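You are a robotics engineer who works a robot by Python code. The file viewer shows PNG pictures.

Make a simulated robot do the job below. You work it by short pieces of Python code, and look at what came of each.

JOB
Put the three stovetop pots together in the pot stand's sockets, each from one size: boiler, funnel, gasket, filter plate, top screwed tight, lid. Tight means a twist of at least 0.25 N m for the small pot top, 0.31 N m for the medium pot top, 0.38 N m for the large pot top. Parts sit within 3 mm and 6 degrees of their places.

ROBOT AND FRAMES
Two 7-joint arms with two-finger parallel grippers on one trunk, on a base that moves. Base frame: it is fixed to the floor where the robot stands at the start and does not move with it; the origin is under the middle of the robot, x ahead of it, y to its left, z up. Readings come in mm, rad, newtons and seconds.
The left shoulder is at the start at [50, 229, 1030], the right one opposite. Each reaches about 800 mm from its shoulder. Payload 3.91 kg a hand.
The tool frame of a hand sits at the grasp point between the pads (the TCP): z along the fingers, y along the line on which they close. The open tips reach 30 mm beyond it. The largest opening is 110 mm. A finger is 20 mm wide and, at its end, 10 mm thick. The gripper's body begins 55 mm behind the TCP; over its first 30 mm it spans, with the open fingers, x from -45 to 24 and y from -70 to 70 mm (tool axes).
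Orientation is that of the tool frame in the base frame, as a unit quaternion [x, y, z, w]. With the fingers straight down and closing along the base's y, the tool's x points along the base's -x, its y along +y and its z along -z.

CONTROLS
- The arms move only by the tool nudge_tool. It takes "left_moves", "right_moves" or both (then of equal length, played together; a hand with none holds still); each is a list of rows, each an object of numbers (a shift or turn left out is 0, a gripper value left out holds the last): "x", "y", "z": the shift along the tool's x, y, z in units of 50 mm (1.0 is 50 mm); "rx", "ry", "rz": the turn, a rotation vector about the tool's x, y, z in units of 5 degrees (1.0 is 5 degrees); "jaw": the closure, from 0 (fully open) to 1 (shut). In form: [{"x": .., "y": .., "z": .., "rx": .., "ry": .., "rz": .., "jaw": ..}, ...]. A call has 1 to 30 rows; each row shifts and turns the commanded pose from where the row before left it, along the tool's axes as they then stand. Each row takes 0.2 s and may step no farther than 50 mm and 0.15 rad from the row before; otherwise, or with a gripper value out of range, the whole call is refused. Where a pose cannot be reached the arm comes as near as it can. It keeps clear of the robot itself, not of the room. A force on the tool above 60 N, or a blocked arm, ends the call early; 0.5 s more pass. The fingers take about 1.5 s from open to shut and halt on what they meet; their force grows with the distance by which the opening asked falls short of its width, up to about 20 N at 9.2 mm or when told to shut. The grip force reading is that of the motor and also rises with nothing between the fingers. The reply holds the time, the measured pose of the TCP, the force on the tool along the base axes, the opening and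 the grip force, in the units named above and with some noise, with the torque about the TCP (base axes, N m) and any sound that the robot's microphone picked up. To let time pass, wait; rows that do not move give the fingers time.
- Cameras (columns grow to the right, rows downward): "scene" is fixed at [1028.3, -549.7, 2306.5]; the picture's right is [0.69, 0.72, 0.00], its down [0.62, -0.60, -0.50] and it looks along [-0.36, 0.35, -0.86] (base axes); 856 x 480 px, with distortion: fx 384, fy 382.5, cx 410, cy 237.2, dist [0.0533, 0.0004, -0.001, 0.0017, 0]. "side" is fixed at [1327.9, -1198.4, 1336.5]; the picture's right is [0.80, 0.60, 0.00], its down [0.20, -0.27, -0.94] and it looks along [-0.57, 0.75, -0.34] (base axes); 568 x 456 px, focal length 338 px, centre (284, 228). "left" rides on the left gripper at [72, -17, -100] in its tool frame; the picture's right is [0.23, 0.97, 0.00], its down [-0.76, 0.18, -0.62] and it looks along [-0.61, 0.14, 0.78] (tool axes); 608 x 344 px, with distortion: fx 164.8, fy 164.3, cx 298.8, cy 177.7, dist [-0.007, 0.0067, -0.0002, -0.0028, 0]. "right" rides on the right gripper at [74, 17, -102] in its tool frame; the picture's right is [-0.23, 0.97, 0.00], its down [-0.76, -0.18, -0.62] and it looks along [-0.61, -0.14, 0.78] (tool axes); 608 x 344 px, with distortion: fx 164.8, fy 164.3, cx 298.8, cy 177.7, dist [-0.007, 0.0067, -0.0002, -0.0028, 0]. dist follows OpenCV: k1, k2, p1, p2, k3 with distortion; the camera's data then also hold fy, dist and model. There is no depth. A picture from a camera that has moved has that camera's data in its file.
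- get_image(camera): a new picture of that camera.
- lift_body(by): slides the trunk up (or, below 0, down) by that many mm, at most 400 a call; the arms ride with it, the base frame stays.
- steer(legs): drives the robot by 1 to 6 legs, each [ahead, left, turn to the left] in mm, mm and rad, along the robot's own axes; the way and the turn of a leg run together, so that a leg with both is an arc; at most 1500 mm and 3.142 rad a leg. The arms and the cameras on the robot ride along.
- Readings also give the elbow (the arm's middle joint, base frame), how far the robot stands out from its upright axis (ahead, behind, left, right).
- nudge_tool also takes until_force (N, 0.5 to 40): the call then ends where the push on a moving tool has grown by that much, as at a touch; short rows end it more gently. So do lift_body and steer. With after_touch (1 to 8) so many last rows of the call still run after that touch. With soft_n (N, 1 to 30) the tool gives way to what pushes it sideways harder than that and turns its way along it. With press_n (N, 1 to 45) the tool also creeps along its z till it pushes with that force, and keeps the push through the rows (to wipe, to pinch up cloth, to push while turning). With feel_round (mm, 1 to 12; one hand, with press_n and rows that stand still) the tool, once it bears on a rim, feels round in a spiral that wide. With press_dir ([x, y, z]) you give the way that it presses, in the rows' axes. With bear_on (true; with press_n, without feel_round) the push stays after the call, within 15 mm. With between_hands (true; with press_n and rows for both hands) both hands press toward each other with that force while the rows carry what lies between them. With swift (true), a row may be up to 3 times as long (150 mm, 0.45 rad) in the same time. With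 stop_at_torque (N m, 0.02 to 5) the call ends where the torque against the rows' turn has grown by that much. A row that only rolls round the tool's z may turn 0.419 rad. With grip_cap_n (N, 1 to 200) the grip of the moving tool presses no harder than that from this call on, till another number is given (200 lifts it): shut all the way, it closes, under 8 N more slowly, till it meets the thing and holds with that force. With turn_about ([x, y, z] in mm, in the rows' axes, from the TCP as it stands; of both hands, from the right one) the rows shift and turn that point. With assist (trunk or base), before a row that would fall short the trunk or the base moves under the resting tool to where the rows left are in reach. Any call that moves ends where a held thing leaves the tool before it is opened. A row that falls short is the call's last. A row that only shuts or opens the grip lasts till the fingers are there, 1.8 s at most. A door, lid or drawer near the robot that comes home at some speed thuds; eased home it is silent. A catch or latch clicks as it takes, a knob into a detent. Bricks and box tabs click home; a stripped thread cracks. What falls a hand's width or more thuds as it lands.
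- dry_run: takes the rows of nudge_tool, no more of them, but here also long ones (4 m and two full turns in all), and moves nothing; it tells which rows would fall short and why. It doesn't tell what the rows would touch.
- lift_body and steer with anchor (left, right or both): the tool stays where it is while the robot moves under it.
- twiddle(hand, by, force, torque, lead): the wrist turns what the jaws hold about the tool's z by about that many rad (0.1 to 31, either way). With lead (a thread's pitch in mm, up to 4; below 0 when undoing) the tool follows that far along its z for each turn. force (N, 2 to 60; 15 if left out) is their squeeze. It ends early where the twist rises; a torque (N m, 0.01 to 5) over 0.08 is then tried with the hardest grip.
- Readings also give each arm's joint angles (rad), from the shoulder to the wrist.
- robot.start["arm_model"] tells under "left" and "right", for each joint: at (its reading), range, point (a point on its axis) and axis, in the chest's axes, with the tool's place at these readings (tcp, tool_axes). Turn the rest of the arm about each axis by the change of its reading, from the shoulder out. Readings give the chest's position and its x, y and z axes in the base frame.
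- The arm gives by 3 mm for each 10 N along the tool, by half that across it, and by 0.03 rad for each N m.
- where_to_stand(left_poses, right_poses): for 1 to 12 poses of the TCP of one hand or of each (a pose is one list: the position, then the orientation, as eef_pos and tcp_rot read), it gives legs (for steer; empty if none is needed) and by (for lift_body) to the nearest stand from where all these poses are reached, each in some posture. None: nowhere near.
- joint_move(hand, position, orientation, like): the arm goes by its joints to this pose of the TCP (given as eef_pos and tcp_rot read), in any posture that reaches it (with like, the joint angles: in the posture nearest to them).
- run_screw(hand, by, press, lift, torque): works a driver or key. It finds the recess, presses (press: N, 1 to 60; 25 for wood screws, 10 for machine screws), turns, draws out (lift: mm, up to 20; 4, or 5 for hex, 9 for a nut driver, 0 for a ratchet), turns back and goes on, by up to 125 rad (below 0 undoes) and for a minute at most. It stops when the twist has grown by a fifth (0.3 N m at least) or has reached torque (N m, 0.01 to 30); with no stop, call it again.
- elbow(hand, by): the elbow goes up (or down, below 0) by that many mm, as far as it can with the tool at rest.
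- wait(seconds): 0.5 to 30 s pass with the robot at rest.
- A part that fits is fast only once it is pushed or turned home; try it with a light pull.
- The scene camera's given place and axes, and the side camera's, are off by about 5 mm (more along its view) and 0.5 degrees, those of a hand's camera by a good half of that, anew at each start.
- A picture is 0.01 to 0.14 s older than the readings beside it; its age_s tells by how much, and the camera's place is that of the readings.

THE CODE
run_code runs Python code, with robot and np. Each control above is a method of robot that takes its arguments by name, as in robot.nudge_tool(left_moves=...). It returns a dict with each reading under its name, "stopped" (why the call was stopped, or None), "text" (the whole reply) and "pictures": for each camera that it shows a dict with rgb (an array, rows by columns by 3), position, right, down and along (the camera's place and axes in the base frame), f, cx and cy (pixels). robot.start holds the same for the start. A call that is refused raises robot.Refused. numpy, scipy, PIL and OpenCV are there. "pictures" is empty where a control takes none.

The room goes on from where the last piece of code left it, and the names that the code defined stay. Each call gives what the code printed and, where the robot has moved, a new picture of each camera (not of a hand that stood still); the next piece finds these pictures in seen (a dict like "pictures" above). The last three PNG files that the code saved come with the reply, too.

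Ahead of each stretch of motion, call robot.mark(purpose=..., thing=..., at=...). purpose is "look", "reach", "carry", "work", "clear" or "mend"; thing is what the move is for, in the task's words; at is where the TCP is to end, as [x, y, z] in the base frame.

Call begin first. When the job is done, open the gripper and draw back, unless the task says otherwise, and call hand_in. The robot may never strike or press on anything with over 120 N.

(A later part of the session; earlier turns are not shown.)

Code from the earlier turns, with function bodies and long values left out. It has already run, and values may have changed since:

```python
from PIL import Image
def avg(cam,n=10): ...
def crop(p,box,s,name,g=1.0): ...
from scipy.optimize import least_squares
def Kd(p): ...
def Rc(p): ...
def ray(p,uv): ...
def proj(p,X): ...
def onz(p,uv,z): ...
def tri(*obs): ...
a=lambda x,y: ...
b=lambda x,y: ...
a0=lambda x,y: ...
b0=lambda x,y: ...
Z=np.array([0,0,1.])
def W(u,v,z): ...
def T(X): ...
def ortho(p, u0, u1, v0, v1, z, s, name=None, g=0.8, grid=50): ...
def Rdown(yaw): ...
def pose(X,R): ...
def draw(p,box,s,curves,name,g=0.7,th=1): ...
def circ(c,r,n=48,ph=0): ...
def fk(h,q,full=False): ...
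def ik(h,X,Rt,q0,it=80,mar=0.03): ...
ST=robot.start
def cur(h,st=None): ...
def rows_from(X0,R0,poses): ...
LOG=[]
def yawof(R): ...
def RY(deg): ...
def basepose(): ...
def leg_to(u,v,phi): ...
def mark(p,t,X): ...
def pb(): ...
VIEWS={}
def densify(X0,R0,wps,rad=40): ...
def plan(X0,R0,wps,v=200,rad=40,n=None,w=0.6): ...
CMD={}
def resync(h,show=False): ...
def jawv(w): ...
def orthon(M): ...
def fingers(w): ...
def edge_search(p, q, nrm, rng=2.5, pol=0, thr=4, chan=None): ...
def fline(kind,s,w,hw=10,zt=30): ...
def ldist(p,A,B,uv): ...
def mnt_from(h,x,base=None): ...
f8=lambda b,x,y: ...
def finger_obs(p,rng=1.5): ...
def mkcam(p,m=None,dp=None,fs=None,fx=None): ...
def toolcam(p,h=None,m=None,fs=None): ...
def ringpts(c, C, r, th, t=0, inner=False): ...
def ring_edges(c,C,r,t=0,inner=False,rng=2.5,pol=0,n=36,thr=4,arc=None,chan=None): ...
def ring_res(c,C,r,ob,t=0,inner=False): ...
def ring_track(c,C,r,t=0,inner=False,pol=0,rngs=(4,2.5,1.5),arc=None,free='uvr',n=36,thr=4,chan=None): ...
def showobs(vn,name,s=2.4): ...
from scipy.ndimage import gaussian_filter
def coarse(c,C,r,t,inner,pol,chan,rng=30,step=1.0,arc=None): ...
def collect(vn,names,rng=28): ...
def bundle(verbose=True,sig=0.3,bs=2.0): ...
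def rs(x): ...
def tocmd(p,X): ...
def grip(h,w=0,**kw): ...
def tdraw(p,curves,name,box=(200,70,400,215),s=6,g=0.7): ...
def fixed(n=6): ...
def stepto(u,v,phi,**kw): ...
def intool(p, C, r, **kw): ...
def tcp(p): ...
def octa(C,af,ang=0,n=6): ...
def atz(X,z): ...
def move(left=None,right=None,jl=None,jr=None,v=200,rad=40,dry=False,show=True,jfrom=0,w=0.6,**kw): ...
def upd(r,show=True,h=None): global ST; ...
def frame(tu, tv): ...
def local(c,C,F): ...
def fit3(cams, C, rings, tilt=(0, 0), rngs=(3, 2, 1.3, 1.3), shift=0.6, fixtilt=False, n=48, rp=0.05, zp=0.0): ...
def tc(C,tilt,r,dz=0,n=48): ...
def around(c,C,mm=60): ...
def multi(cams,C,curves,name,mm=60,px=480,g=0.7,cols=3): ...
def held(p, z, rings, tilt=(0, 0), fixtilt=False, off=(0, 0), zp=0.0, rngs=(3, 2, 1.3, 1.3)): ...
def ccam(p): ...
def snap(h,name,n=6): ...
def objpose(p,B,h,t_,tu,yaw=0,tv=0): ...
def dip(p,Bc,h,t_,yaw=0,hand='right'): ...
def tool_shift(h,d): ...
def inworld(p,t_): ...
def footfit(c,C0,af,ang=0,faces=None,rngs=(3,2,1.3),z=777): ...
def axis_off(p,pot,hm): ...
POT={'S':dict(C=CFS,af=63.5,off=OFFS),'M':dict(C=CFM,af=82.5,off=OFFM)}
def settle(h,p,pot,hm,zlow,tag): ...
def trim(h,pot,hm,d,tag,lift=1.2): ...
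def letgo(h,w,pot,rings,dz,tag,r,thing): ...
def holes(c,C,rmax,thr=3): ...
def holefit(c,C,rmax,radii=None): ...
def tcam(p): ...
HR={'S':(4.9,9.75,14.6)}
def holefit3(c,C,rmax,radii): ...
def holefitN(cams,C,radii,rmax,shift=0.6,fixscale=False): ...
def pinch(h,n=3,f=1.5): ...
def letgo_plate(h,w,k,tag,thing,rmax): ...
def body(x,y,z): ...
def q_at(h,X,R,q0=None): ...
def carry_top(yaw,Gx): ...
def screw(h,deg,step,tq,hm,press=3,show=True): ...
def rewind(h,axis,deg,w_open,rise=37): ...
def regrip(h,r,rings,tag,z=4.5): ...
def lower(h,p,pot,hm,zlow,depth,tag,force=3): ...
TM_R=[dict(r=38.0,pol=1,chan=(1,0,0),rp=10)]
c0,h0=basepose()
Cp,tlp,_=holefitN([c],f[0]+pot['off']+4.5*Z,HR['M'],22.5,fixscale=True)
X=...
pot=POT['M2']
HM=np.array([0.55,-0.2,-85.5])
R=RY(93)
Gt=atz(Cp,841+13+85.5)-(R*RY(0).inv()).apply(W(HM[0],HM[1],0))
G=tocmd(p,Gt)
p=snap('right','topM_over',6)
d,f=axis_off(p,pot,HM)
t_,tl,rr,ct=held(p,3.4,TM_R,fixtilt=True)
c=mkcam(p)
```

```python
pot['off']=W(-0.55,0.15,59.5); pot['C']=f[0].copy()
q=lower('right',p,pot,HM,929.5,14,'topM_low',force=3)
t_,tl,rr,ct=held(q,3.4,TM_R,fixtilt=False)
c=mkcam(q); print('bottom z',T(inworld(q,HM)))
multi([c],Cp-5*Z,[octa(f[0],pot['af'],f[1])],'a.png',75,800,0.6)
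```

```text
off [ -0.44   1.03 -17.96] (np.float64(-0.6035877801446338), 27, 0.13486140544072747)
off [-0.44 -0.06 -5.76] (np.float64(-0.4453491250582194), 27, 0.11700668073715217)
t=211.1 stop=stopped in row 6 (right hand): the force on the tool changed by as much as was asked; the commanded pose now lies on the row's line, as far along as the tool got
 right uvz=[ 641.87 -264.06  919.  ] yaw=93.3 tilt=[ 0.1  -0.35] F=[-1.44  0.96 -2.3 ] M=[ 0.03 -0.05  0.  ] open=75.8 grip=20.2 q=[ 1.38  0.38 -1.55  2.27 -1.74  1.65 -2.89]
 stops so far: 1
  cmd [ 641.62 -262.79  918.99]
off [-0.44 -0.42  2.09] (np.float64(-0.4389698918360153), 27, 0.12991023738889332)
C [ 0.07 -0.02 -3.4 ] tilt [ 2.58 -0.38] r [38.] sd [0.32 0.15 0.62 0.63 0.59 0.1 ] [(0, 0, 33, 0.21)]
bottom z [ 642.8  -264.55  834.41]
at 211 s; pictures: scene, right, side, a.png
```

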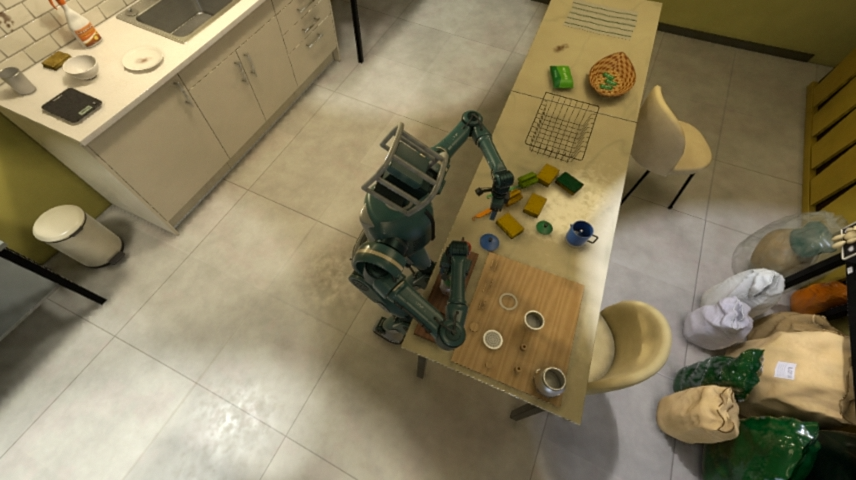

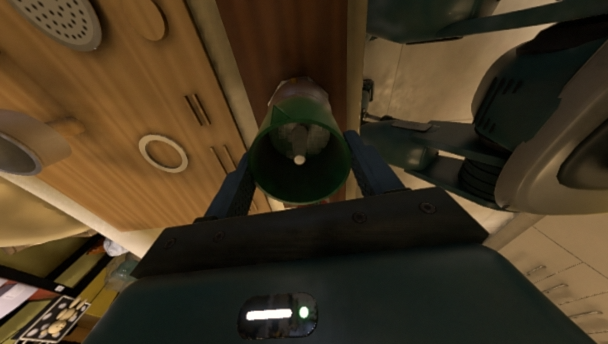

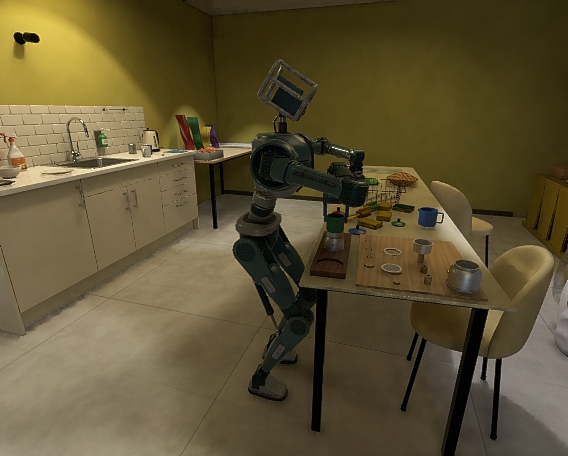

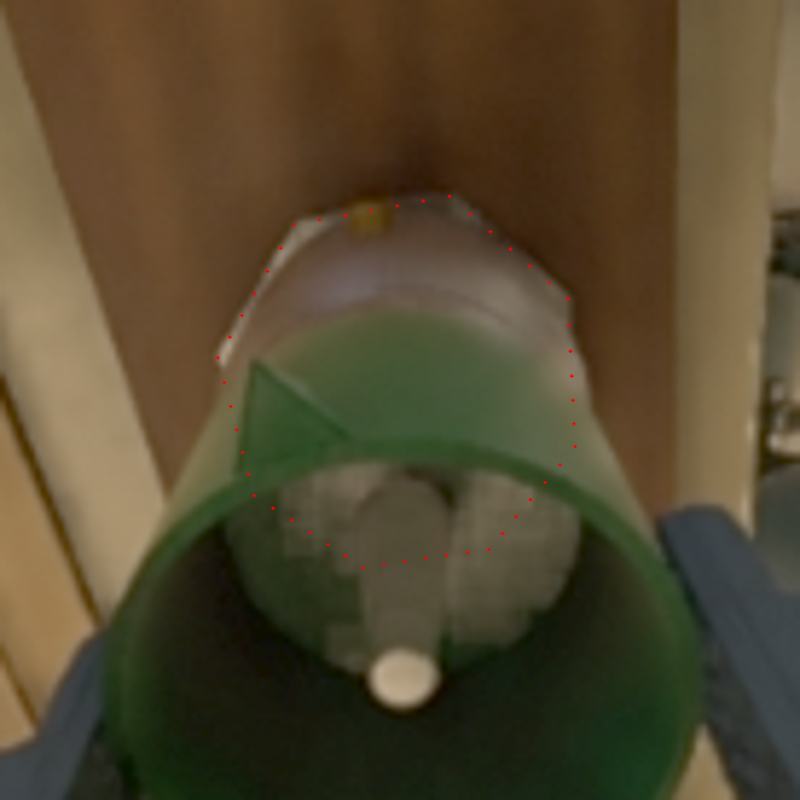

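```python
a=VIEWS['topM_over']['rgb']; b=q['rgb']; box=(235,70,365,215)
def cr(x): return np.array(Image.fromarray((255*(x/255.)**0.5).astype(np.uint8)).crop(box).resize((650,725),Image.BICUBIC))
A_,B_=cr(a),cr(b)
for im in (A_,B_):
    for y in range(0,725,50): im[y,::4]=(255,255,0)
    for x in range(0,650,50): im[::4,x]=(255,255,0)
Image.fromarray(np.hstack([A_,B_])).save('a.png')
for l in LOG[-40:]:
    if l['time']>140 and l['time']<186: print(l['time'],T(l['right_eef_pos']),T(l['right_ft_force']),l['right_moment'][2],l['right_joint angles'][6],l['right_opening'],(l['stopped'] or '')[:40])
```

```text
143.3 [ 641.78 -119.64  891.5 ] [-0.48  0.65  0.1 ] 0.06 2.672 61.4 
143.9 [ 641.17 -120.79  891.5 ] [-0.42  0.29 -0.2 ] -0.04 2.684 77.6 
147.7 [ 643.75 -121.38  890.1 ] [ 0.02 -0.45  1.1 ] -0.02 -0.805 77.6 
148.9 [ 644.7 -120.7  889.1] [-0.21  0.53  1.  ] 0.04 -0.806 61.5 
155.0 [ 642.6  -120.76  888.6 ] [-2.78 -1.62  0.5 ] 0.09 1.578 61.5 
160.2 [ 642.49 -121.26  888.7 ] [-2.84 -0.51  3.6 ] 0.02 2.777 61.5 
161.1 [ 642.62 -121.21  888.8 ] [ 0.65 -0.5   0.2 ] 0.02 2.779 77.3 
165.8 [ 643.99 -120.83  889.5 ] [ 1.17 -0.07 -0.2 ] 0.03 -2.801 77.3 
167.0 [ 643.18 -120.69  889.7 ] [ 0.01 -0.98  0.8 ] -0.02 -2.794 61.2 
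173.1 [ 642.37 -119.79  889.1 ] [-0.12 -2.78  4.1 ] 0.05 0.023 61.2 
174.7 [ 641.36 -119.35  886.8 ] [ 0.53  0.97 -0.5 ] 0.01 0.436 60.9 stopped in row 6 (right hand): the torqu
177.5 [ 642.49 -119.52  888.9 ] [ 0.31 -0.79  0.5 ] -0.01 0.548 60.8 stopped in row 10 (right hand): the torq
178.3 [ 642.49 -119.52  888.9 ] [0.38 0.38 0.5 ] 0.01 0.548 75.7 
181.3 [ 884.23 -316.79  844.  ] [-0.03 -0.31  0.3 ] 0.01 -0.843 35.5 
182.5 [ 886.72 -319.08  812.2 ] [-0.28 -0.64 -0.1 ] -0.02 -0.85 27.7 
183.0 [ 886.81 -319.12  812.1 ] [ 0.3  -0.57  0.5 ] 0.01 -0.85 16.6
at 211 s; pictures: a.png
```

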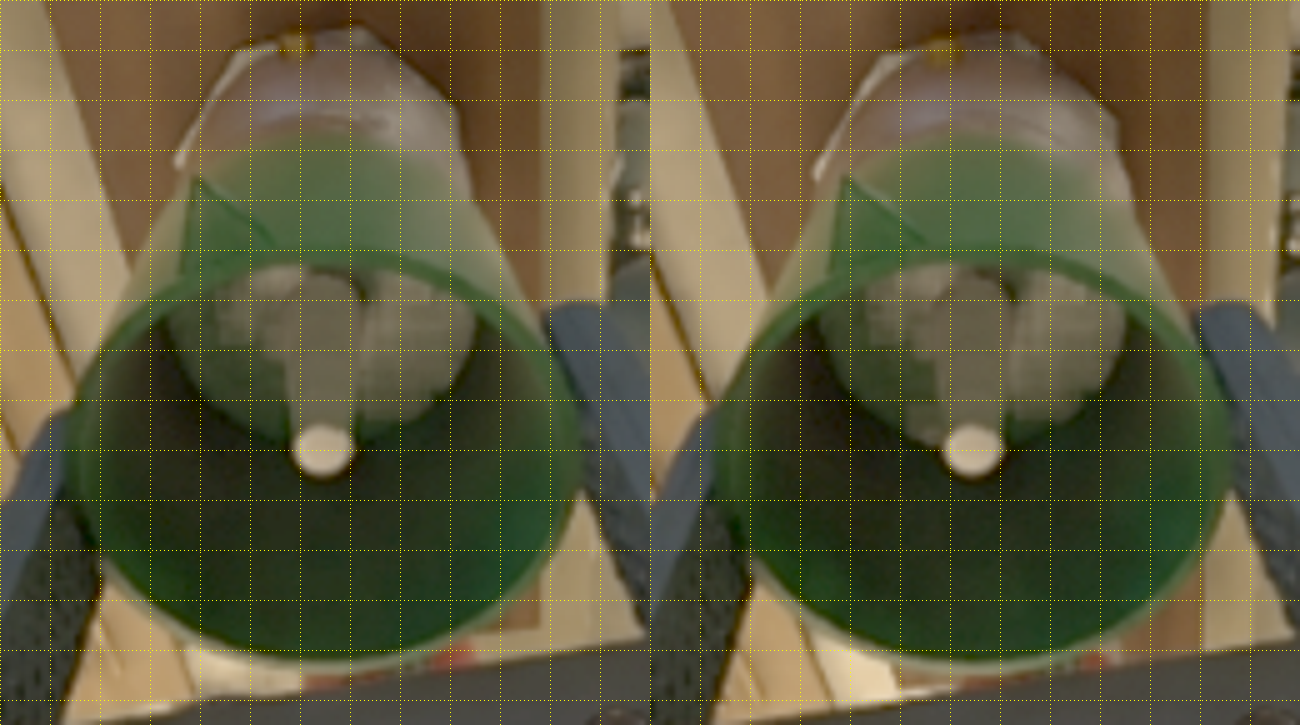

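```python
mark('work','top of the medium pot',cur('right')[0]-4*Z)
d=robot.dry_run(right_moves=[{'rz':11/5}]*30); print(d['text'][:300])
r=screw('right',330,11,0.15,HM,press=3)
print('elbow',T(ST['right_elbow']))
q=snap('right','topM_s1',4); c=mkcam(q); f=footfit(c,pot['C'],pot['af']); print(T(f[0]),f[1:])
multi([c],Cp+10*Z,[octa(f[0],pot['af'],f[1])],'a.png',85,800,0.6)
```

```text
every row is in reach
t=217.5 stop=None
 right uvz=[ 642.72 -264.1   916.6 ] yaw=123.4 tilt=[ 0.01 -0.16] F=[-0.09 -0.94  0.2 ] M=[ 0.03 -0.18  0.07] open=75.8 grip=19.5 q=[ 0.97  0.31 -1.22  2.27 -1.96  2.03  2.75]
 stops so far: 1
  turned 329.9 (wrist 323.3), sank 2.4
elbow [ 674.82 -535.34  979.9 ]
[ 642.21 -264.12  777.  ] (np.float64(-0.3164663606470943), 26, 0.3323900396211546)
at 218 s; pictures: scene, right, side, a.png
```

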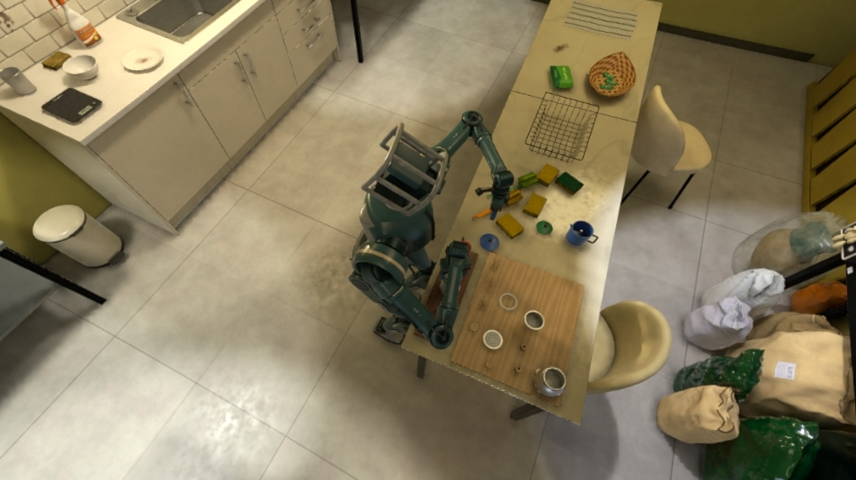

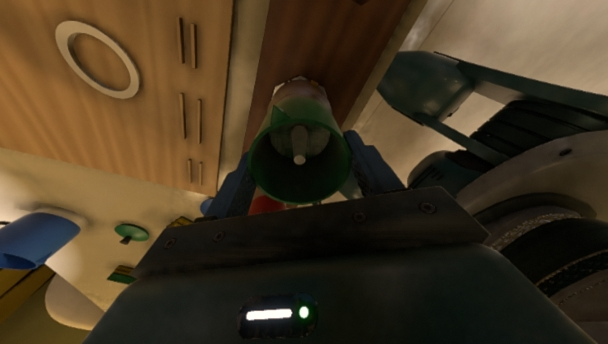

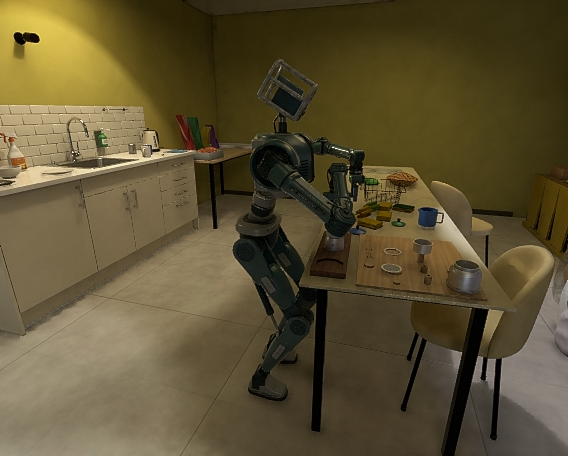

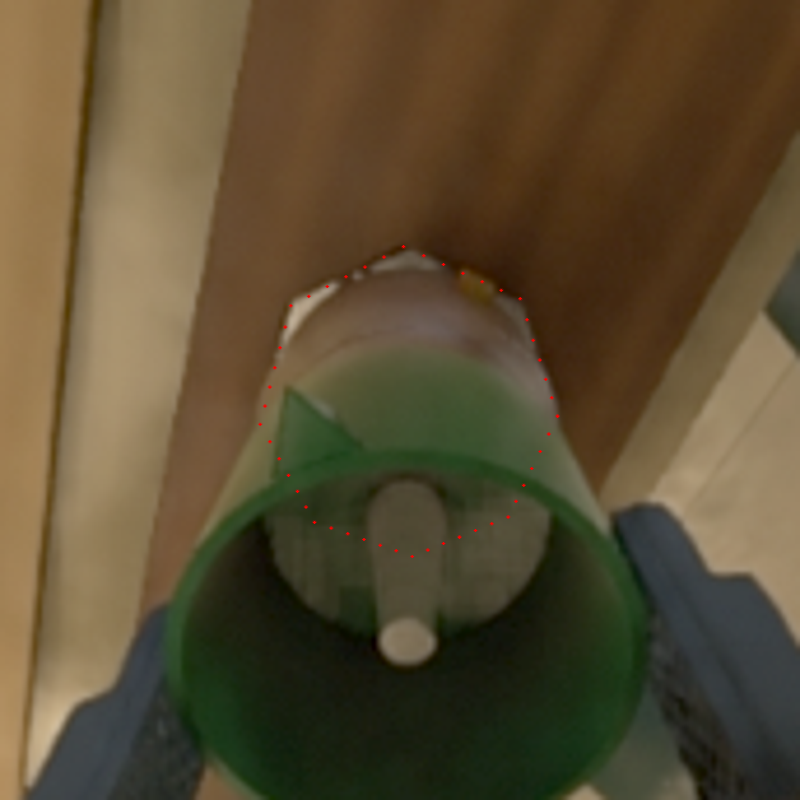

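```python
t_,tl,rr,ct=held(q,3.4,[dict(TM_R[0],arc=(-120,120))],fixtilt=True)
ax=inworld(q,[0.55,-0.2,0]); print(T(ax),T(cur('right')[0]))
AXM=cur('right')[0]+(ax-tcp(q)); 
rewind('right',AXM,326,92)
q=snap('right','topM_r1',4); t_,tl,rr,ct=held(q,3.4,[dict(TM_R[0],arc=(-120,120))],fixtilt=True)
multi([ct],W(*t_)-10*Z,[circ(W(*t_),38)],'a.png',70,800,0.6)
```

```text
C [ 3.09  0.74 -6.41] tilt [-0. -0.] r [38.] sd [0.49 0.15 0.44 0.01 0.01 0.1 ] [(0, 0, 37, 0.22)]
[ 642.67 -263.32  917.87] [ 642.72 -264.1   916.6 ]
t=218.1 stop=None
 right uvz=[ 641.28 -263.15  915.  ] yaw=123.3 tilt=[ 0.03 -0.32] F=[ 0.18 -0.08  0.2 ] M=[0.03 0.01 0.  ] open=91.5 grip=0.1 q=[ 0.99  0.32 -1.24  2.27 -1.94  2.01  2.76]
 stops so far: 1
every row is in reach
t=222.9 stop=None
 right uvz=[ 641.61 -261.65  915.7 ] yaw=89.2 tilt=[-0.16 -0.38] F=[ 0.25 -0.44  0.2 ] M=[-0.02  0.03  0.01] open=91.5 grip=0.1 q=[ 1.44  0.38 -1.62  2.26 -1.72  1.58 -2.81]
 stops so far: 1
elbow [ 714.33 -552.82 1109.5 ]
C [ 1.68  0.6  -6.37] tilt [0. 0.] r [38.] sd [0.34 0.15 0.36 0.01 0.01 0.1 ] [(0, 0, 38, 0.2)]
at 223 s; pictures: scene, right, side, a.png
```

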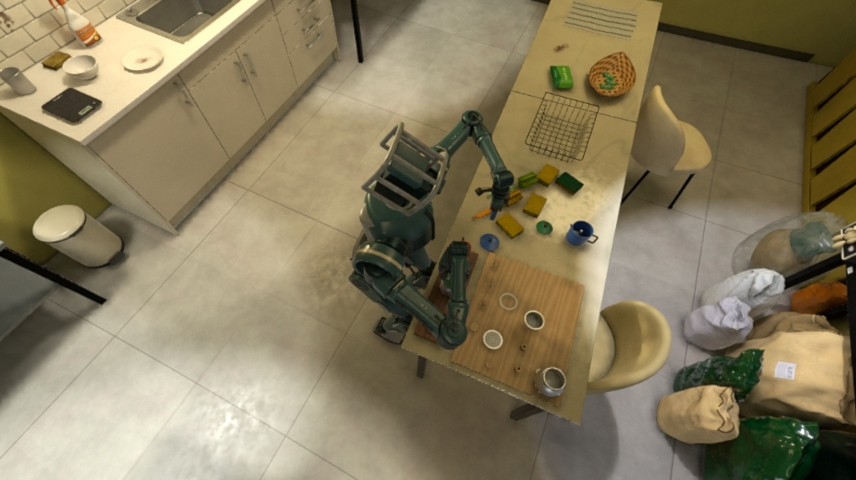

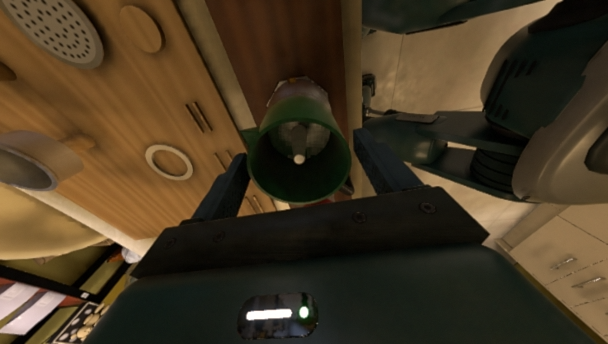

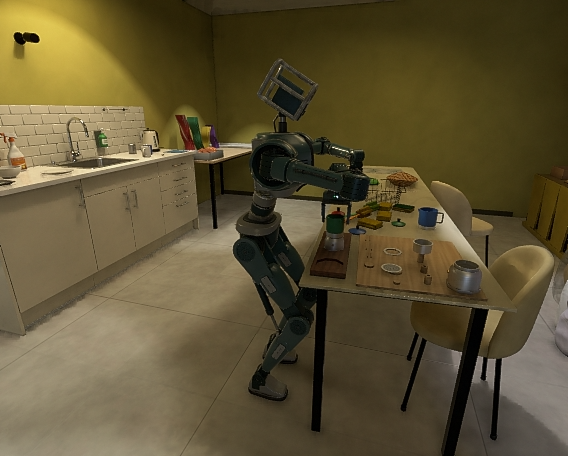

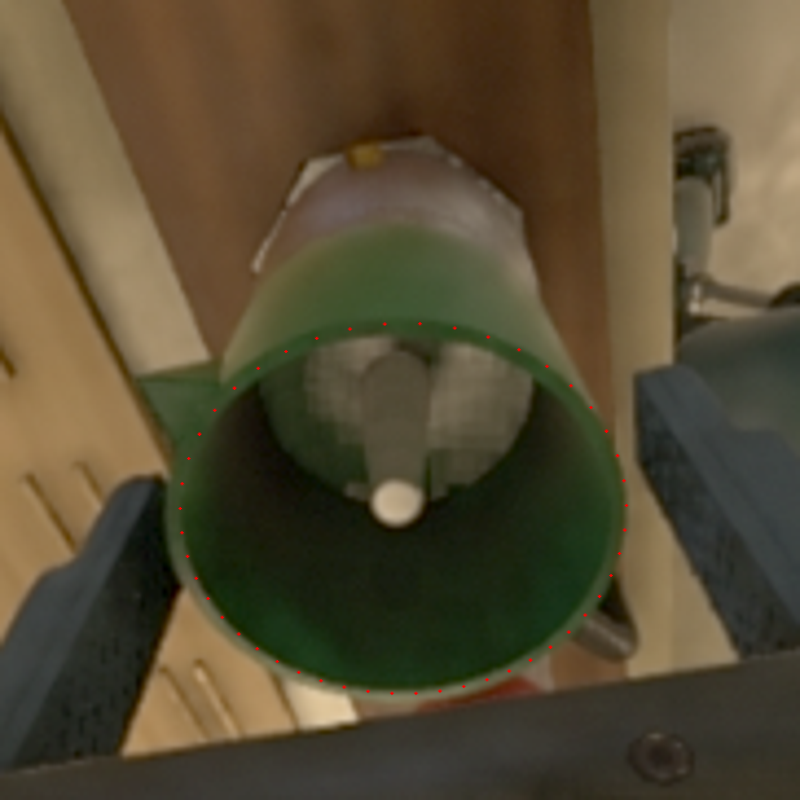

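```python
def coltop(p,guess=None,win=9):
    g=p['rgb'].astype(float).mean(2); x0,y0=guess or (299,159)
    sub=gaussian_filter(g,1.5)[y0-win:y0+win+1,x0-win:x0+win+1]; j,i=np.unravel_index(np.argmax(sub),sub.shape); x,y=x0-win+i+.5,y0-win+j+.5
    from scipy.ndimage import map_coordinates as mc
    th=np.linspace(0,2*np.pi,24,endpoint=False); s=np.linspace(2,10,65)
    for _ in range(3):
        pr=mc(gaussian_filter(g,0.5),[y-.5+np.outer(np.sin(th),s),x-.5+np.outer(np.cos(th),s)],order=3); k=np.argmin(np.gradient(pr,axis=1),1); rr=s[k]
        r=least_squares(lambda a:rr-(a[2]+a[0]*np.cos(th)+a[1]*np.sin(th)),[0,0,np.median(rr)],loss='cauchy',f_scale=0.3).x; x+=r[0]; y+=r[1]
    return np.array([x,y]),r[2]
def ray_z(c,px,z):
    f=lambda y:proj(c,W(y[0],y[1],z)[None])[0]-px
    return least_squares(f,T(c['position']+c['along']*(z-c['position'][2])/c['along'][2])[:2]).x
for n in ('topM_held','topM_way','topM_over','topM_lowb','topM_s1','topM_r1'):
    px,rp_=coltop(VIEWS[n]); print(n,px,round(rp_,2),[ray_z(tcam(VIEWS[n]),px,z) for z in (-18,-20)])
IN_M=[dict(r=35.5,inner=True,pol=1,chan=(0.5,0.3,0.2),arc=(-125,125),rp=0.05)]
for n in ('topM_held','topM_over'):
    fit3([tcam(VIEWS[n])],W(0.55,-0.2,-3.4),IN_M,fixtilt=True,zp=10,rngs=(1.5,1.3,1.3))
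```

```text
topM_held [299.49 159.79] 5.29 [array([ 0.89, -0.26]), array([ 2.13, -0.54])]
topM_way [299.61 159.68] 5.0 [array([ 0.82, -0.14]), array([ 2.05, -0.42])]
topM_over [299.35 159.95] 4.84 [array([ 1.02, -0.4 ]), array([ 2.25, -0.68])]
topM_lowb [299.31 160.  ] 4.77 [array([ 1.06, -0.45]), array([ 2.29, -0.73])]
topM_s1 [299.39 159.95] 5.06 [array([ 1.03, -0.37]), array([ 2.26, -0.65])]
topM_r1 [299.13 159.31] 4.81 [array([ 0.37, -0.44]), array([ 1.6 , -0.72])]
C [ 0.75 -0.26 -3.4 ] tilt [ 0. -0.] r [35.5] sd [0.29 0.16 0.1  0.01 0.01 0.15] [(0, 0, 9, 0.06)]
C [ 0.7 -0.2 -3.4] tilt [ 0. -0.] r [35.48] sd [0.23 0.17 0.1  0.01 0.01 0.16] [(0, 0, 25, 0.05)]
at 223 s; pictures: none, as the robot has not moved
```

```python
IN_M=[dict(r=35.5,inner=True,pol=1,chan=(0.5,0.3,0.2),arc=(-125,125),rp=10)]
t_,tl,rr,ct=held(q,4,IN_M,fixtilt=True,rngs=(1.5,1.3,1.3))
print(ray_z(ct,coltop(q)[0],t_[2]-14.2))
grip('right',0); CMD['right']=cur('right')
q=snap('right','topM_g2',4); t_,tl,rr,ct=held(q,4,IN_M,fixtilt=True,rngs=(1.5,1.3,1.3)); print(ray_z(ct,coltop(q)[0],t_[2]-14.2))
r=screw('right',240,11,0.15,t_,press=3)
print('elbow',T(ST['right_elbow']))
```

```text
C [-0.3  -0.19 -2.87] tilt [-0.  0.] r [35.5] sd [0.38 0.12 0.39 0.01 0.01 0.1 ] [(0, 0, 36, 0.05)]
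[-0.2  -0.31]
t=224.0 stop=None
 right uvz=[ 641.53 -261.84  915.4 ] yaw=89.2 tilt=[-0.16 -0.38] F=[-0.54  0.02 -0.2 ] M=[-0.03 -0.03  0.01] open=75.4 grip=20.5 q=[ 1.44  0.38 -1.62  2.26 -1.73  1.58 -2.81]
 stops so far: 1
C [ 0.04 -0.23 -2.6 ] tilt [-0.  0.] r [35.5] sd [0.51 0.21 0.51 0.01 0.01 0.1 ] [(0, 0, 28, 0.05)]
[ 0.07 -0.43]
t=228.9 stop=None
 right uvz=[ 641.33 -264.04  913.5 ] yaw=-150.8 tilt=[ 0.13 -0.22] F=[-1.45 -2.31  0.7 ] M=[-0.11 -0.04  0.05] open=75.4 grip=19.9 q=[ 1.13  0.36 -1.36  2.27 -1.87  1.87  1.31]
 stops so far: 1
  turned 240.0 (wrist 236.3), sank 1.9
elbow [ 695.09 -550.63 1022.2 ]
at 229 s; pictures: scene, right, side
```

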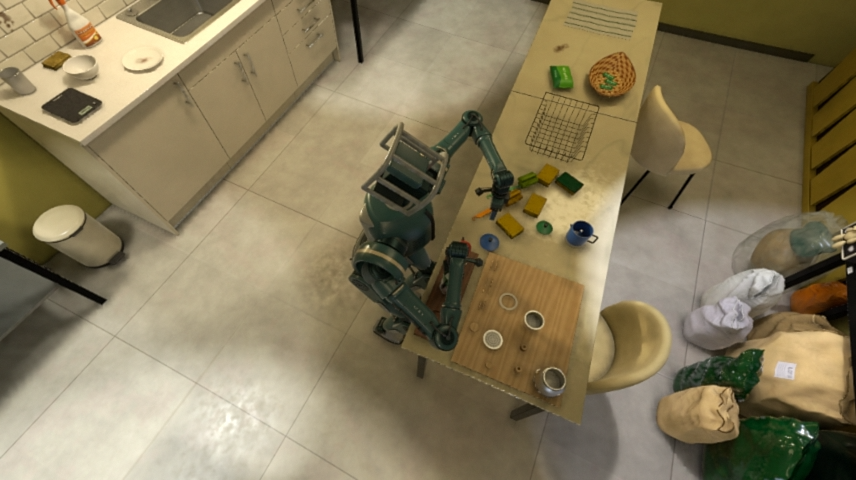

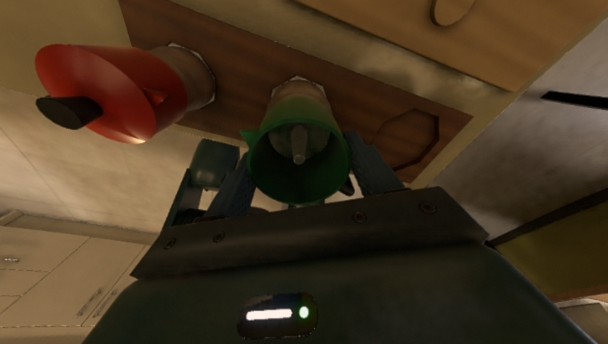

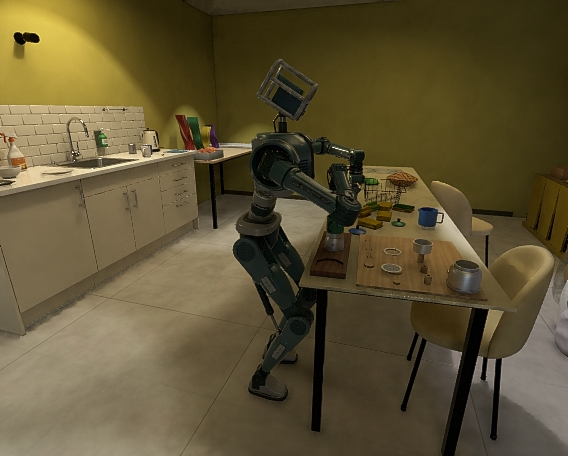

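```python
r=screw('right',92,4.6,0.13,t_,press=3)
print('elbow',T(ST['right_elbow']))
q=snap('right','topM_s2',4); c=mkcam(q); f=footfit(c,pot['C'],pot['af']); print(T(f[0]),f[1:])
t2,tl,rr,ct=held(q,3,IN_M,fixtilt=True,rngs=(1.5,1.3,1.3)); print('rim',T(inworld(q,t2)))
multi([c],Cp+10*Z,[octa(f[0],pot['af'],f[1])],'a.png',85,800,0.6)
```

```text
t=233.4 stop=None
 right uvz=[ 641.46 -263.    912.7 ] yaw=117.2 tilt=[ 0.09 -0.4 ] F=[-0.62 -1.91  2.7 ] M=[ 0.03 -0.01  0.04] open=75.4 grip=20.1 q=[ 0.95  0.31 -1.22  2.26 -1.98  2.03  2.85]
 stops so far: 1
  turned 92.0 (wrist 88.0), sank 0.8
elbow [ 671.01 -535.31  975.2 ]
[ 643.01 -263.77  777.  ] (np.float64(-2.58135326797191), 26, 0.177406840360055)
C [-0.05 -0.2  -2.4 ] tilt [-0. -0.] r [35.5] sd [0.67 0.17 0.64 0.01 0.01 0.1 ] [(0, 0, 20, 0.08)]
rim [ 642.49 -262.81  911.51]
at 233 s; pictures: scene, right, side, a.png
```

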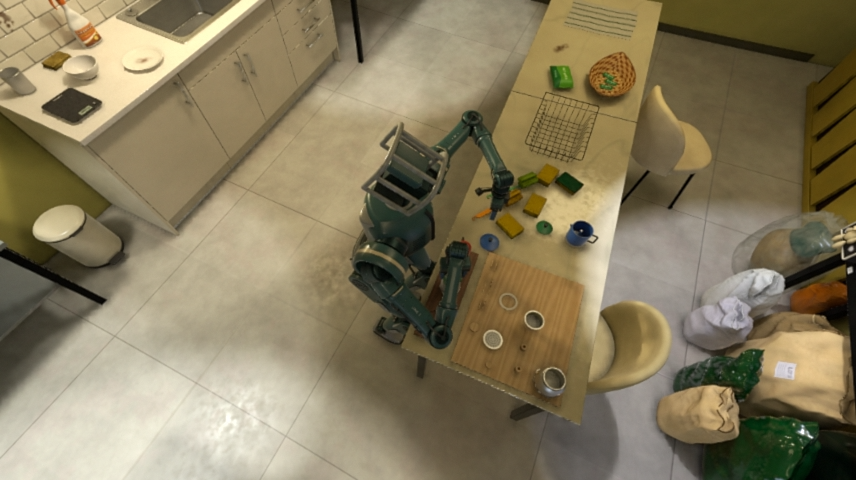

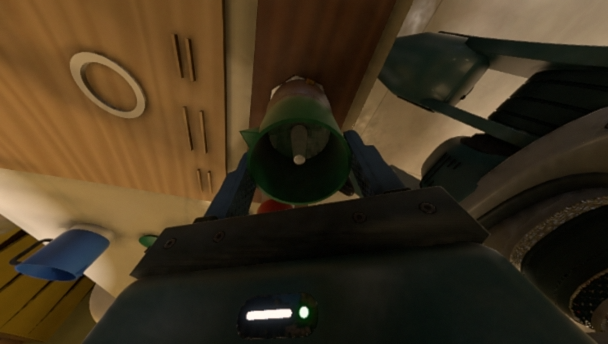

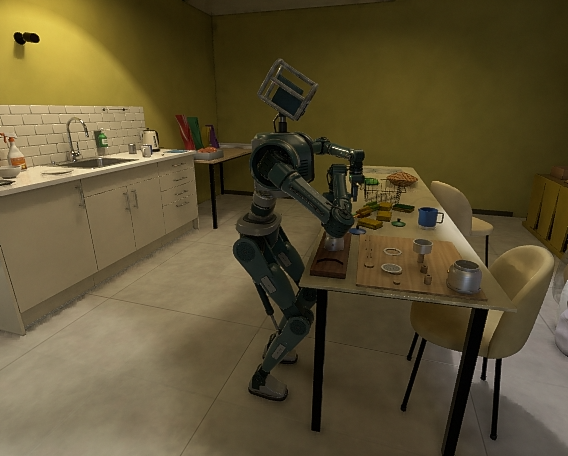

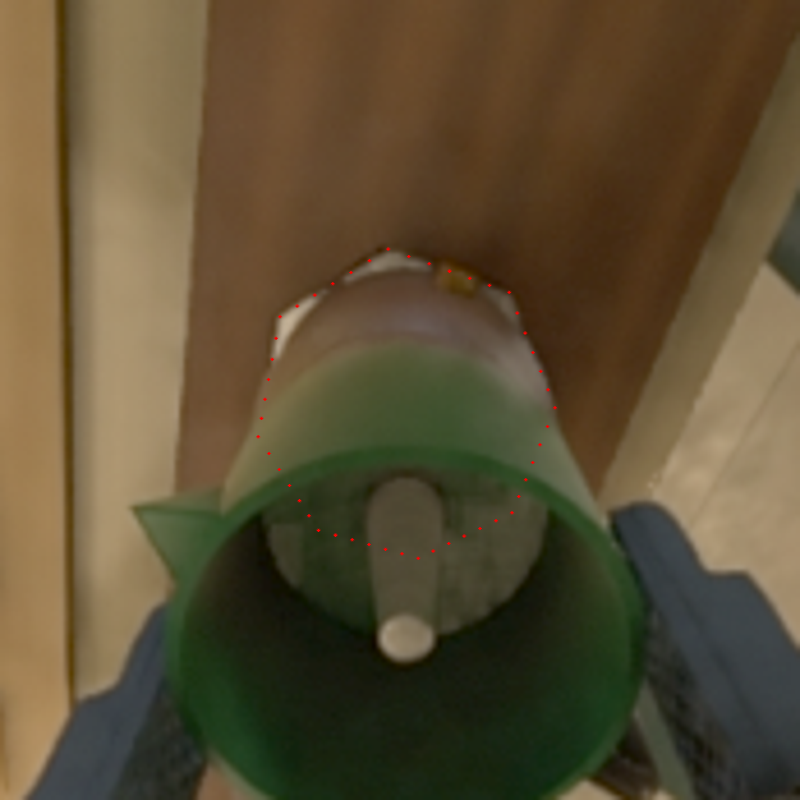

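```python
AXM=atz(cur('right')[0]+W(0.3,-0.3,0),cur('right')[0][2]+1.0)
rewind('right',AXM,200,92)
q=snap('right','topM_r2',4); t_,tl,rr,ct=held(q,3.4,IN_M,fixtilt=True,rngs=(2.5,1.5,1.3,1.3))
print(ray_z(ct,coltop(q)[0],t_[2]-14.2))
multi([ct],W(*t_)-10*Z,[circ(W(*t_),35.5)],'a.png',70,800,0.6)
```

```text
t=234.0 stop=None
 right uvz=[ 641.04 -262.71  912.1 ] yaw=117.0 tilt=[-0.07 -0.25] F=[-0.76  0.01 -0.5 ] M=[ 0.01 -0.02 -0.02] open=92.5 grip=0.0 q=[ 0.98  0.32 -1.24  2.26 -1.96  2.01  2.86]
 stops so far: 1
every row is in reach
t=237.6 stop=None
 right uvz=[ 641.03 -262.49  912.2 ] yaw=-42.9 tilt=[0.06 0.1 ] F=[-0.46 -0.56  0.5 ] M=[-0.02 -0.    0.01] open=92.5 grip=0.1 q=[ 1.41  0.38 -1.61  2.27 -1.75  1.59 -0.51]
 stops so far: 1
elbow [ 713.71 -555.71 1099.1 ]
C [-0.39  1.    1.58] tilt [ 0. -0.] r [35.5] sd [0.34 0.17 0.36 0.01 0.01 0.1 ] [(0, 0, 41, 0.21)]
[ 0.3  -0.38]
at 238 s; pictures: scene, right, side, a.png
```

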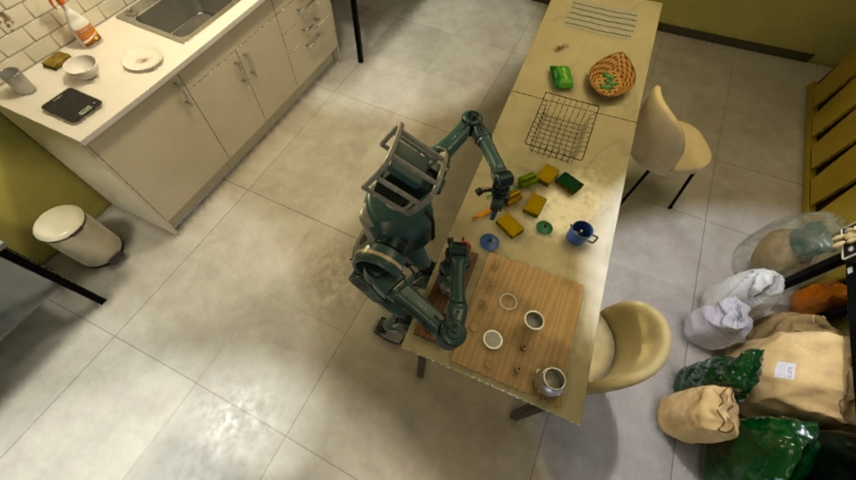

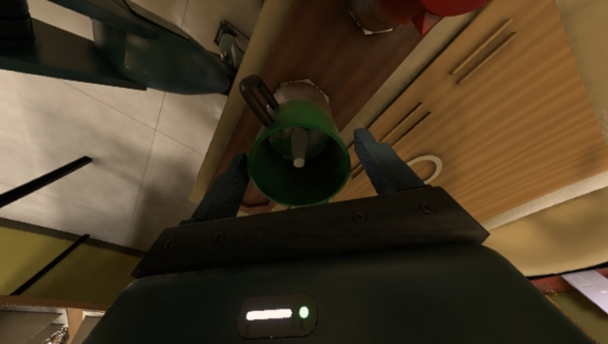

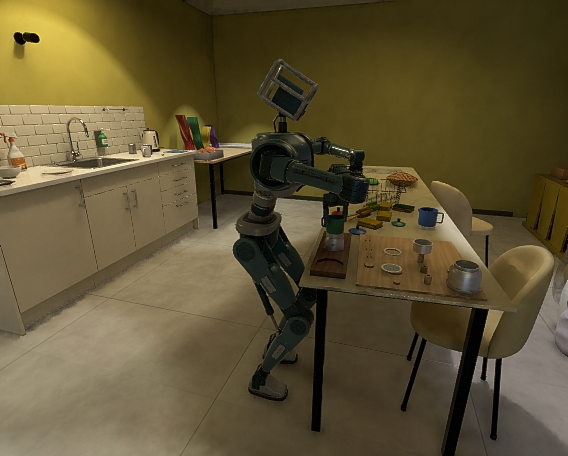

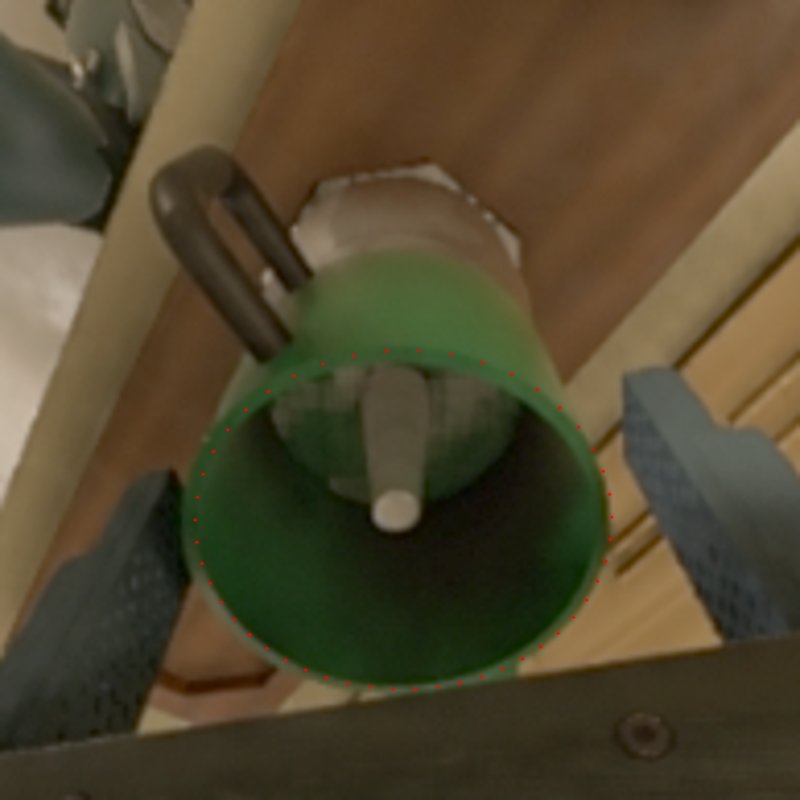

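```python
o=ray_z(ct,coltop(q)[0],-2.0-14.2); print(o)
t_,tl,rr,ct=held(q,2.0,IN_M,fixtilt=True,rngs=(1.3,1.3,1.3),off=o); o=ray_z(ct,coltop(q)[0],t_[2]-14.2); print(o)
assert np.hypot(*(o-t_[:2]))<0.6
R=CMD['right'][1]; X1=tool_shift('right',(t_[0]*0.7,t_[1]+0.25,0)); rows=rows_from(*CMD['right'],[(X1,R)]); rows[0]['jaw']=jawv(84); rows.append({'jaw':1.0})
upd(robot.nudge_tool(right_moves=rows),True,'right'); CMD['right']=cur('right')
q=snap('right','topM_g3',4); o=ray_z(ct,coltop(q)[0],t_[2]-14.2); print(o)
hm3=np.r_[o,0]
r=screw('right',105,3.5,0.13,hm3,press=3)
```

```text
[ 2.59 -0.91]
C [ 2.68 -0.93 -2.05] tilt [ 0. -0.] r [35.5] sd [0.36 0.16 0.39 0.01 0.01 0.1 ] [(0, 0, 32, 0.07)]
[ 2.62 -0.92]
t=238.7 stop=None
 right uvz=[ 641.97 -264.32  910.9 ] yaw=-42.9 tilt=[-0.1   0.06] F=[ 0.86 -1.03  1.  ] M=[-0.    0.02  0.01] open=75.5 grip=19.6 q=[ 1.41  0.39 -1.61  2.27 -1.75  1.58 -0.52]
 stops so far: 1
[ 1.02 -0.21]
t=243.1 stop=stopped in row 18 (right hand): the torque grew by the amount asked; the commanded pose is now the measured one
 right uvz=[ 642.18 -264.09  910.6 ] yaw=-103.5 tilt=[-0.1  -0.05] F=[-1.28 -0.42  0.  ] M=[ 0.01 -0.06 -0.05] open=75.5 grip=20.5 q=[ 1.34  0.39 -1.55  2.26 -1.78  1.66  0.53]
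 stops so far: 1
  turned 60.6 (wrist 59.9), sank 0.3
at 243 s; pictures: scene, right, side
```

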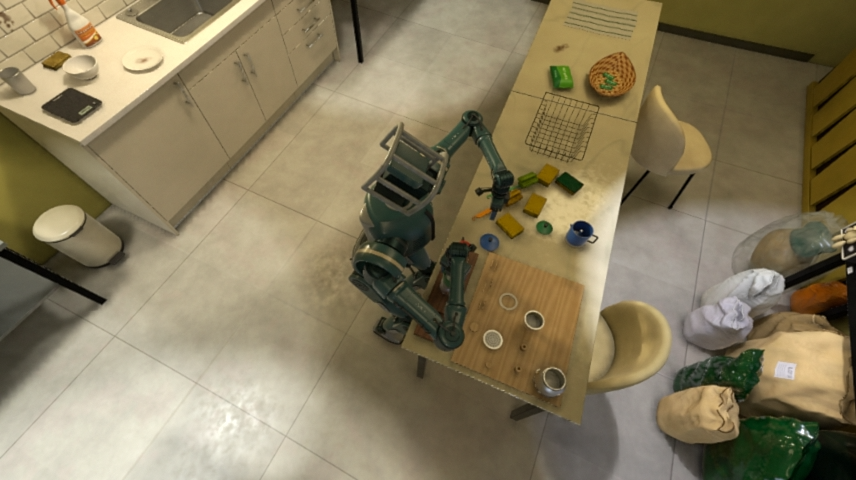

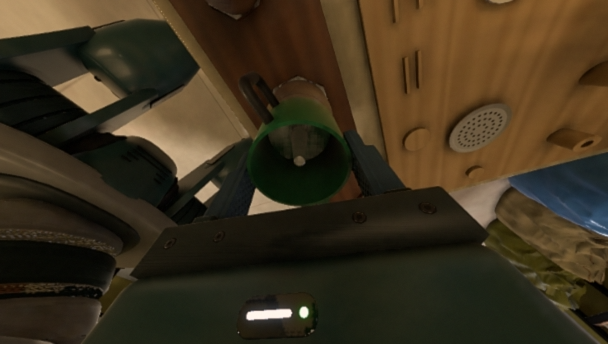

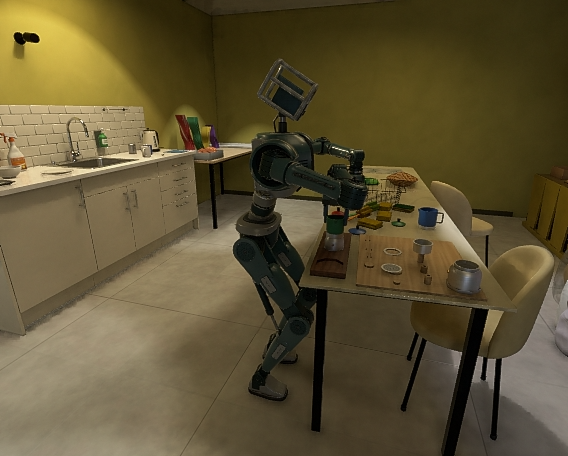

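```python
q0=snap('right','topM_pretight',4)
r=screw('right',24,0.8,0.48,hm3,press=3)
print(r['text'][-600:])
q=snap('right','topM_tight',4)
for v_ in (q0,q):
    c=mkcam(v_); f=footfit(c,pot['C'],pot['af'],ang=-3); print(T(f[0]),f[1:])
multi([mkcam(q0),c],Cp+20*Z,[octa(f[0],pot['af'],f[1]-3)],'a.png',85,650,0.6)
```

```text
t=247.6 stop=stopped in row 12 (right hand): the torque grew by the amount asked; the commanded pose is now the measured one
 right uvz=[ 641.88 -264.28  910.4 ] yaw=-111.2 tilt=[0. 0.] F=[-1.11 -1.04  0.3 ] M=[ 0.04 -0.04  0.01] open=75.5 grip=20.1 q=[ 1.33  0.39 -1.54  2.27 -1.78  1.67  0.66]
 stops so far: 1
  turned 7.6 (wrist 7.6), sank 0.2
ight_opening: 75.5
right_grip_force: 20.1
right_joint angles: [1.326, 0.387, -1.541, 2.265, -1.785, 1.665, 0.663]
right_elbow: [871.9, -223.4, 1075.7]
right joints allow a turn about the tool's z of: [2.443, -3.665]
trunk travel left (down, up): [-367.0, 136.0]
robot x, y, heading: [431.5, -57.9, 0.416]
stands out: [399.0, 295.0, 594.0, 384.0]
chest position: [432.8, -58.9, 1146.8]
chest axes: [[0.9166, 0.3998, 0.0001], [-0.3998, 0.9166, 0.0], [-0.0001, -0.0001, 1.0]]
stops so far: 1
stopped in row 12 (right hand): the torque grew by the amount asked; the commanded pose is now the measured one
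[ 642.36 -263.57  777.  ] (np.float64(1.254587239275976), 26, 0.2141677763415633)
[ 641.46 -263.19  777.  ] (np.float64(0.20895440665835827), 26, 0.16856233855406377)
at 248 s; pictures: scene, right, side, a.png
```

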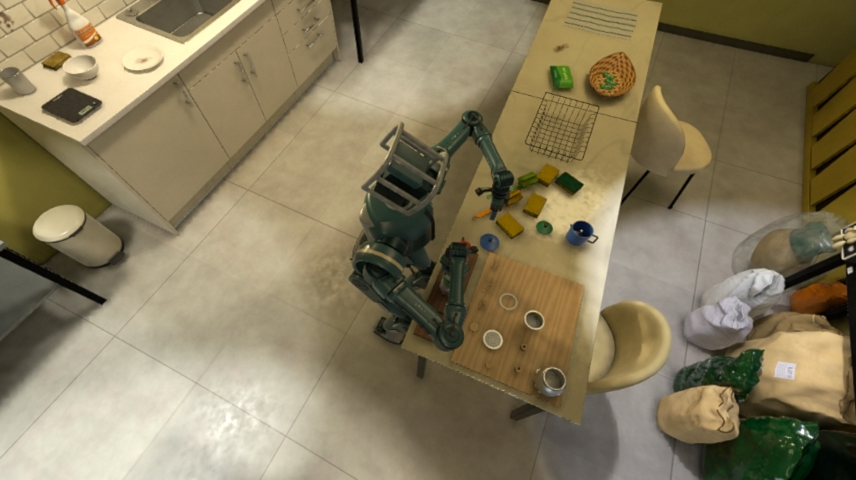

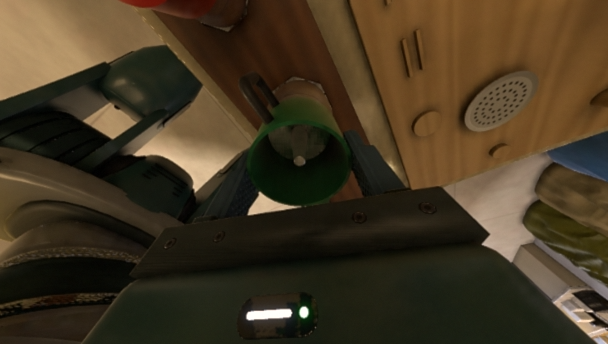

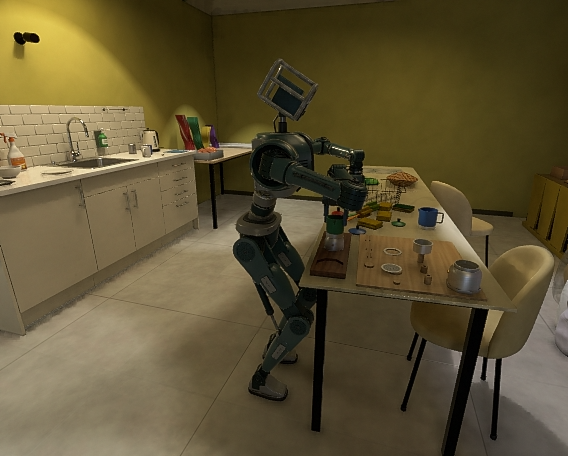

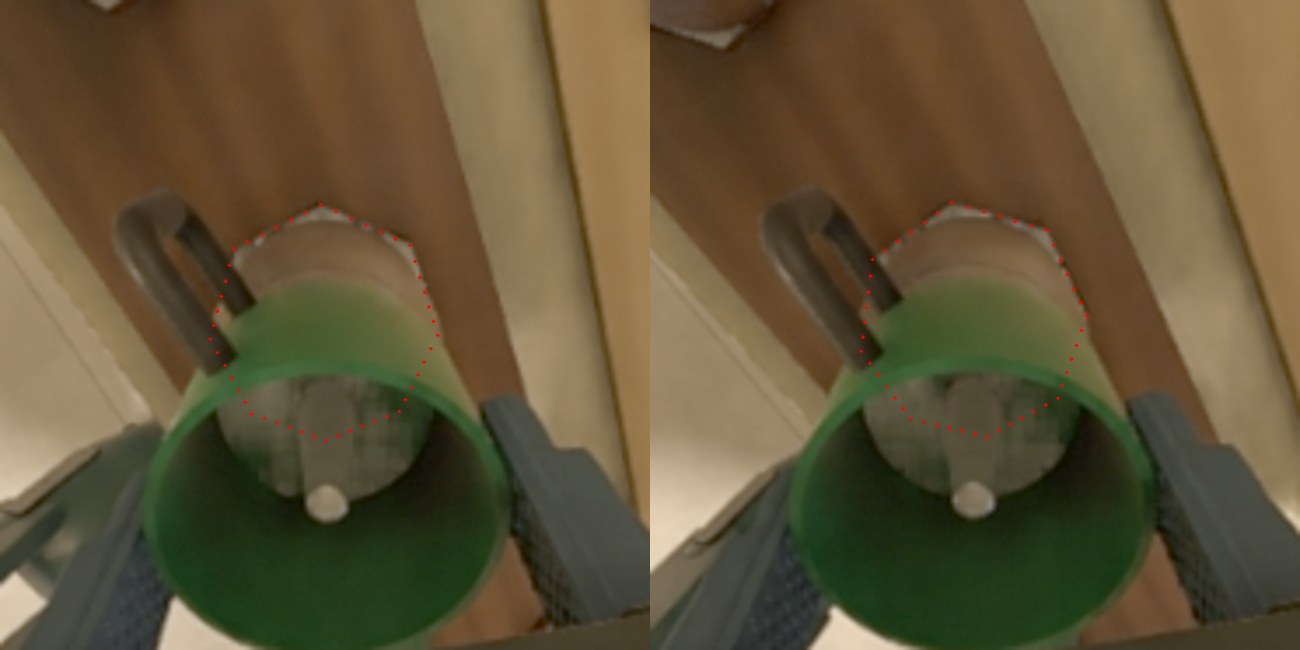

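```python
cams=[mkcam(VIEWS[n]) for n in ('topM_pre','topM_at','topM_held')]
CB=W(1106,-481,843)
s,d=fixed(6); cs,cd=mkcam(s),mkcam(d)
multi(cams[:2]+[mkcam(VIEWS['topM_way']),cs,cd],CB-35*Z,[circ(CB,38),circ(CB,34.7),octa(atz(CB,771),101,0)],'a.png',85,520,0.6)
```

```text
at 248 s; pictures: a.png
```

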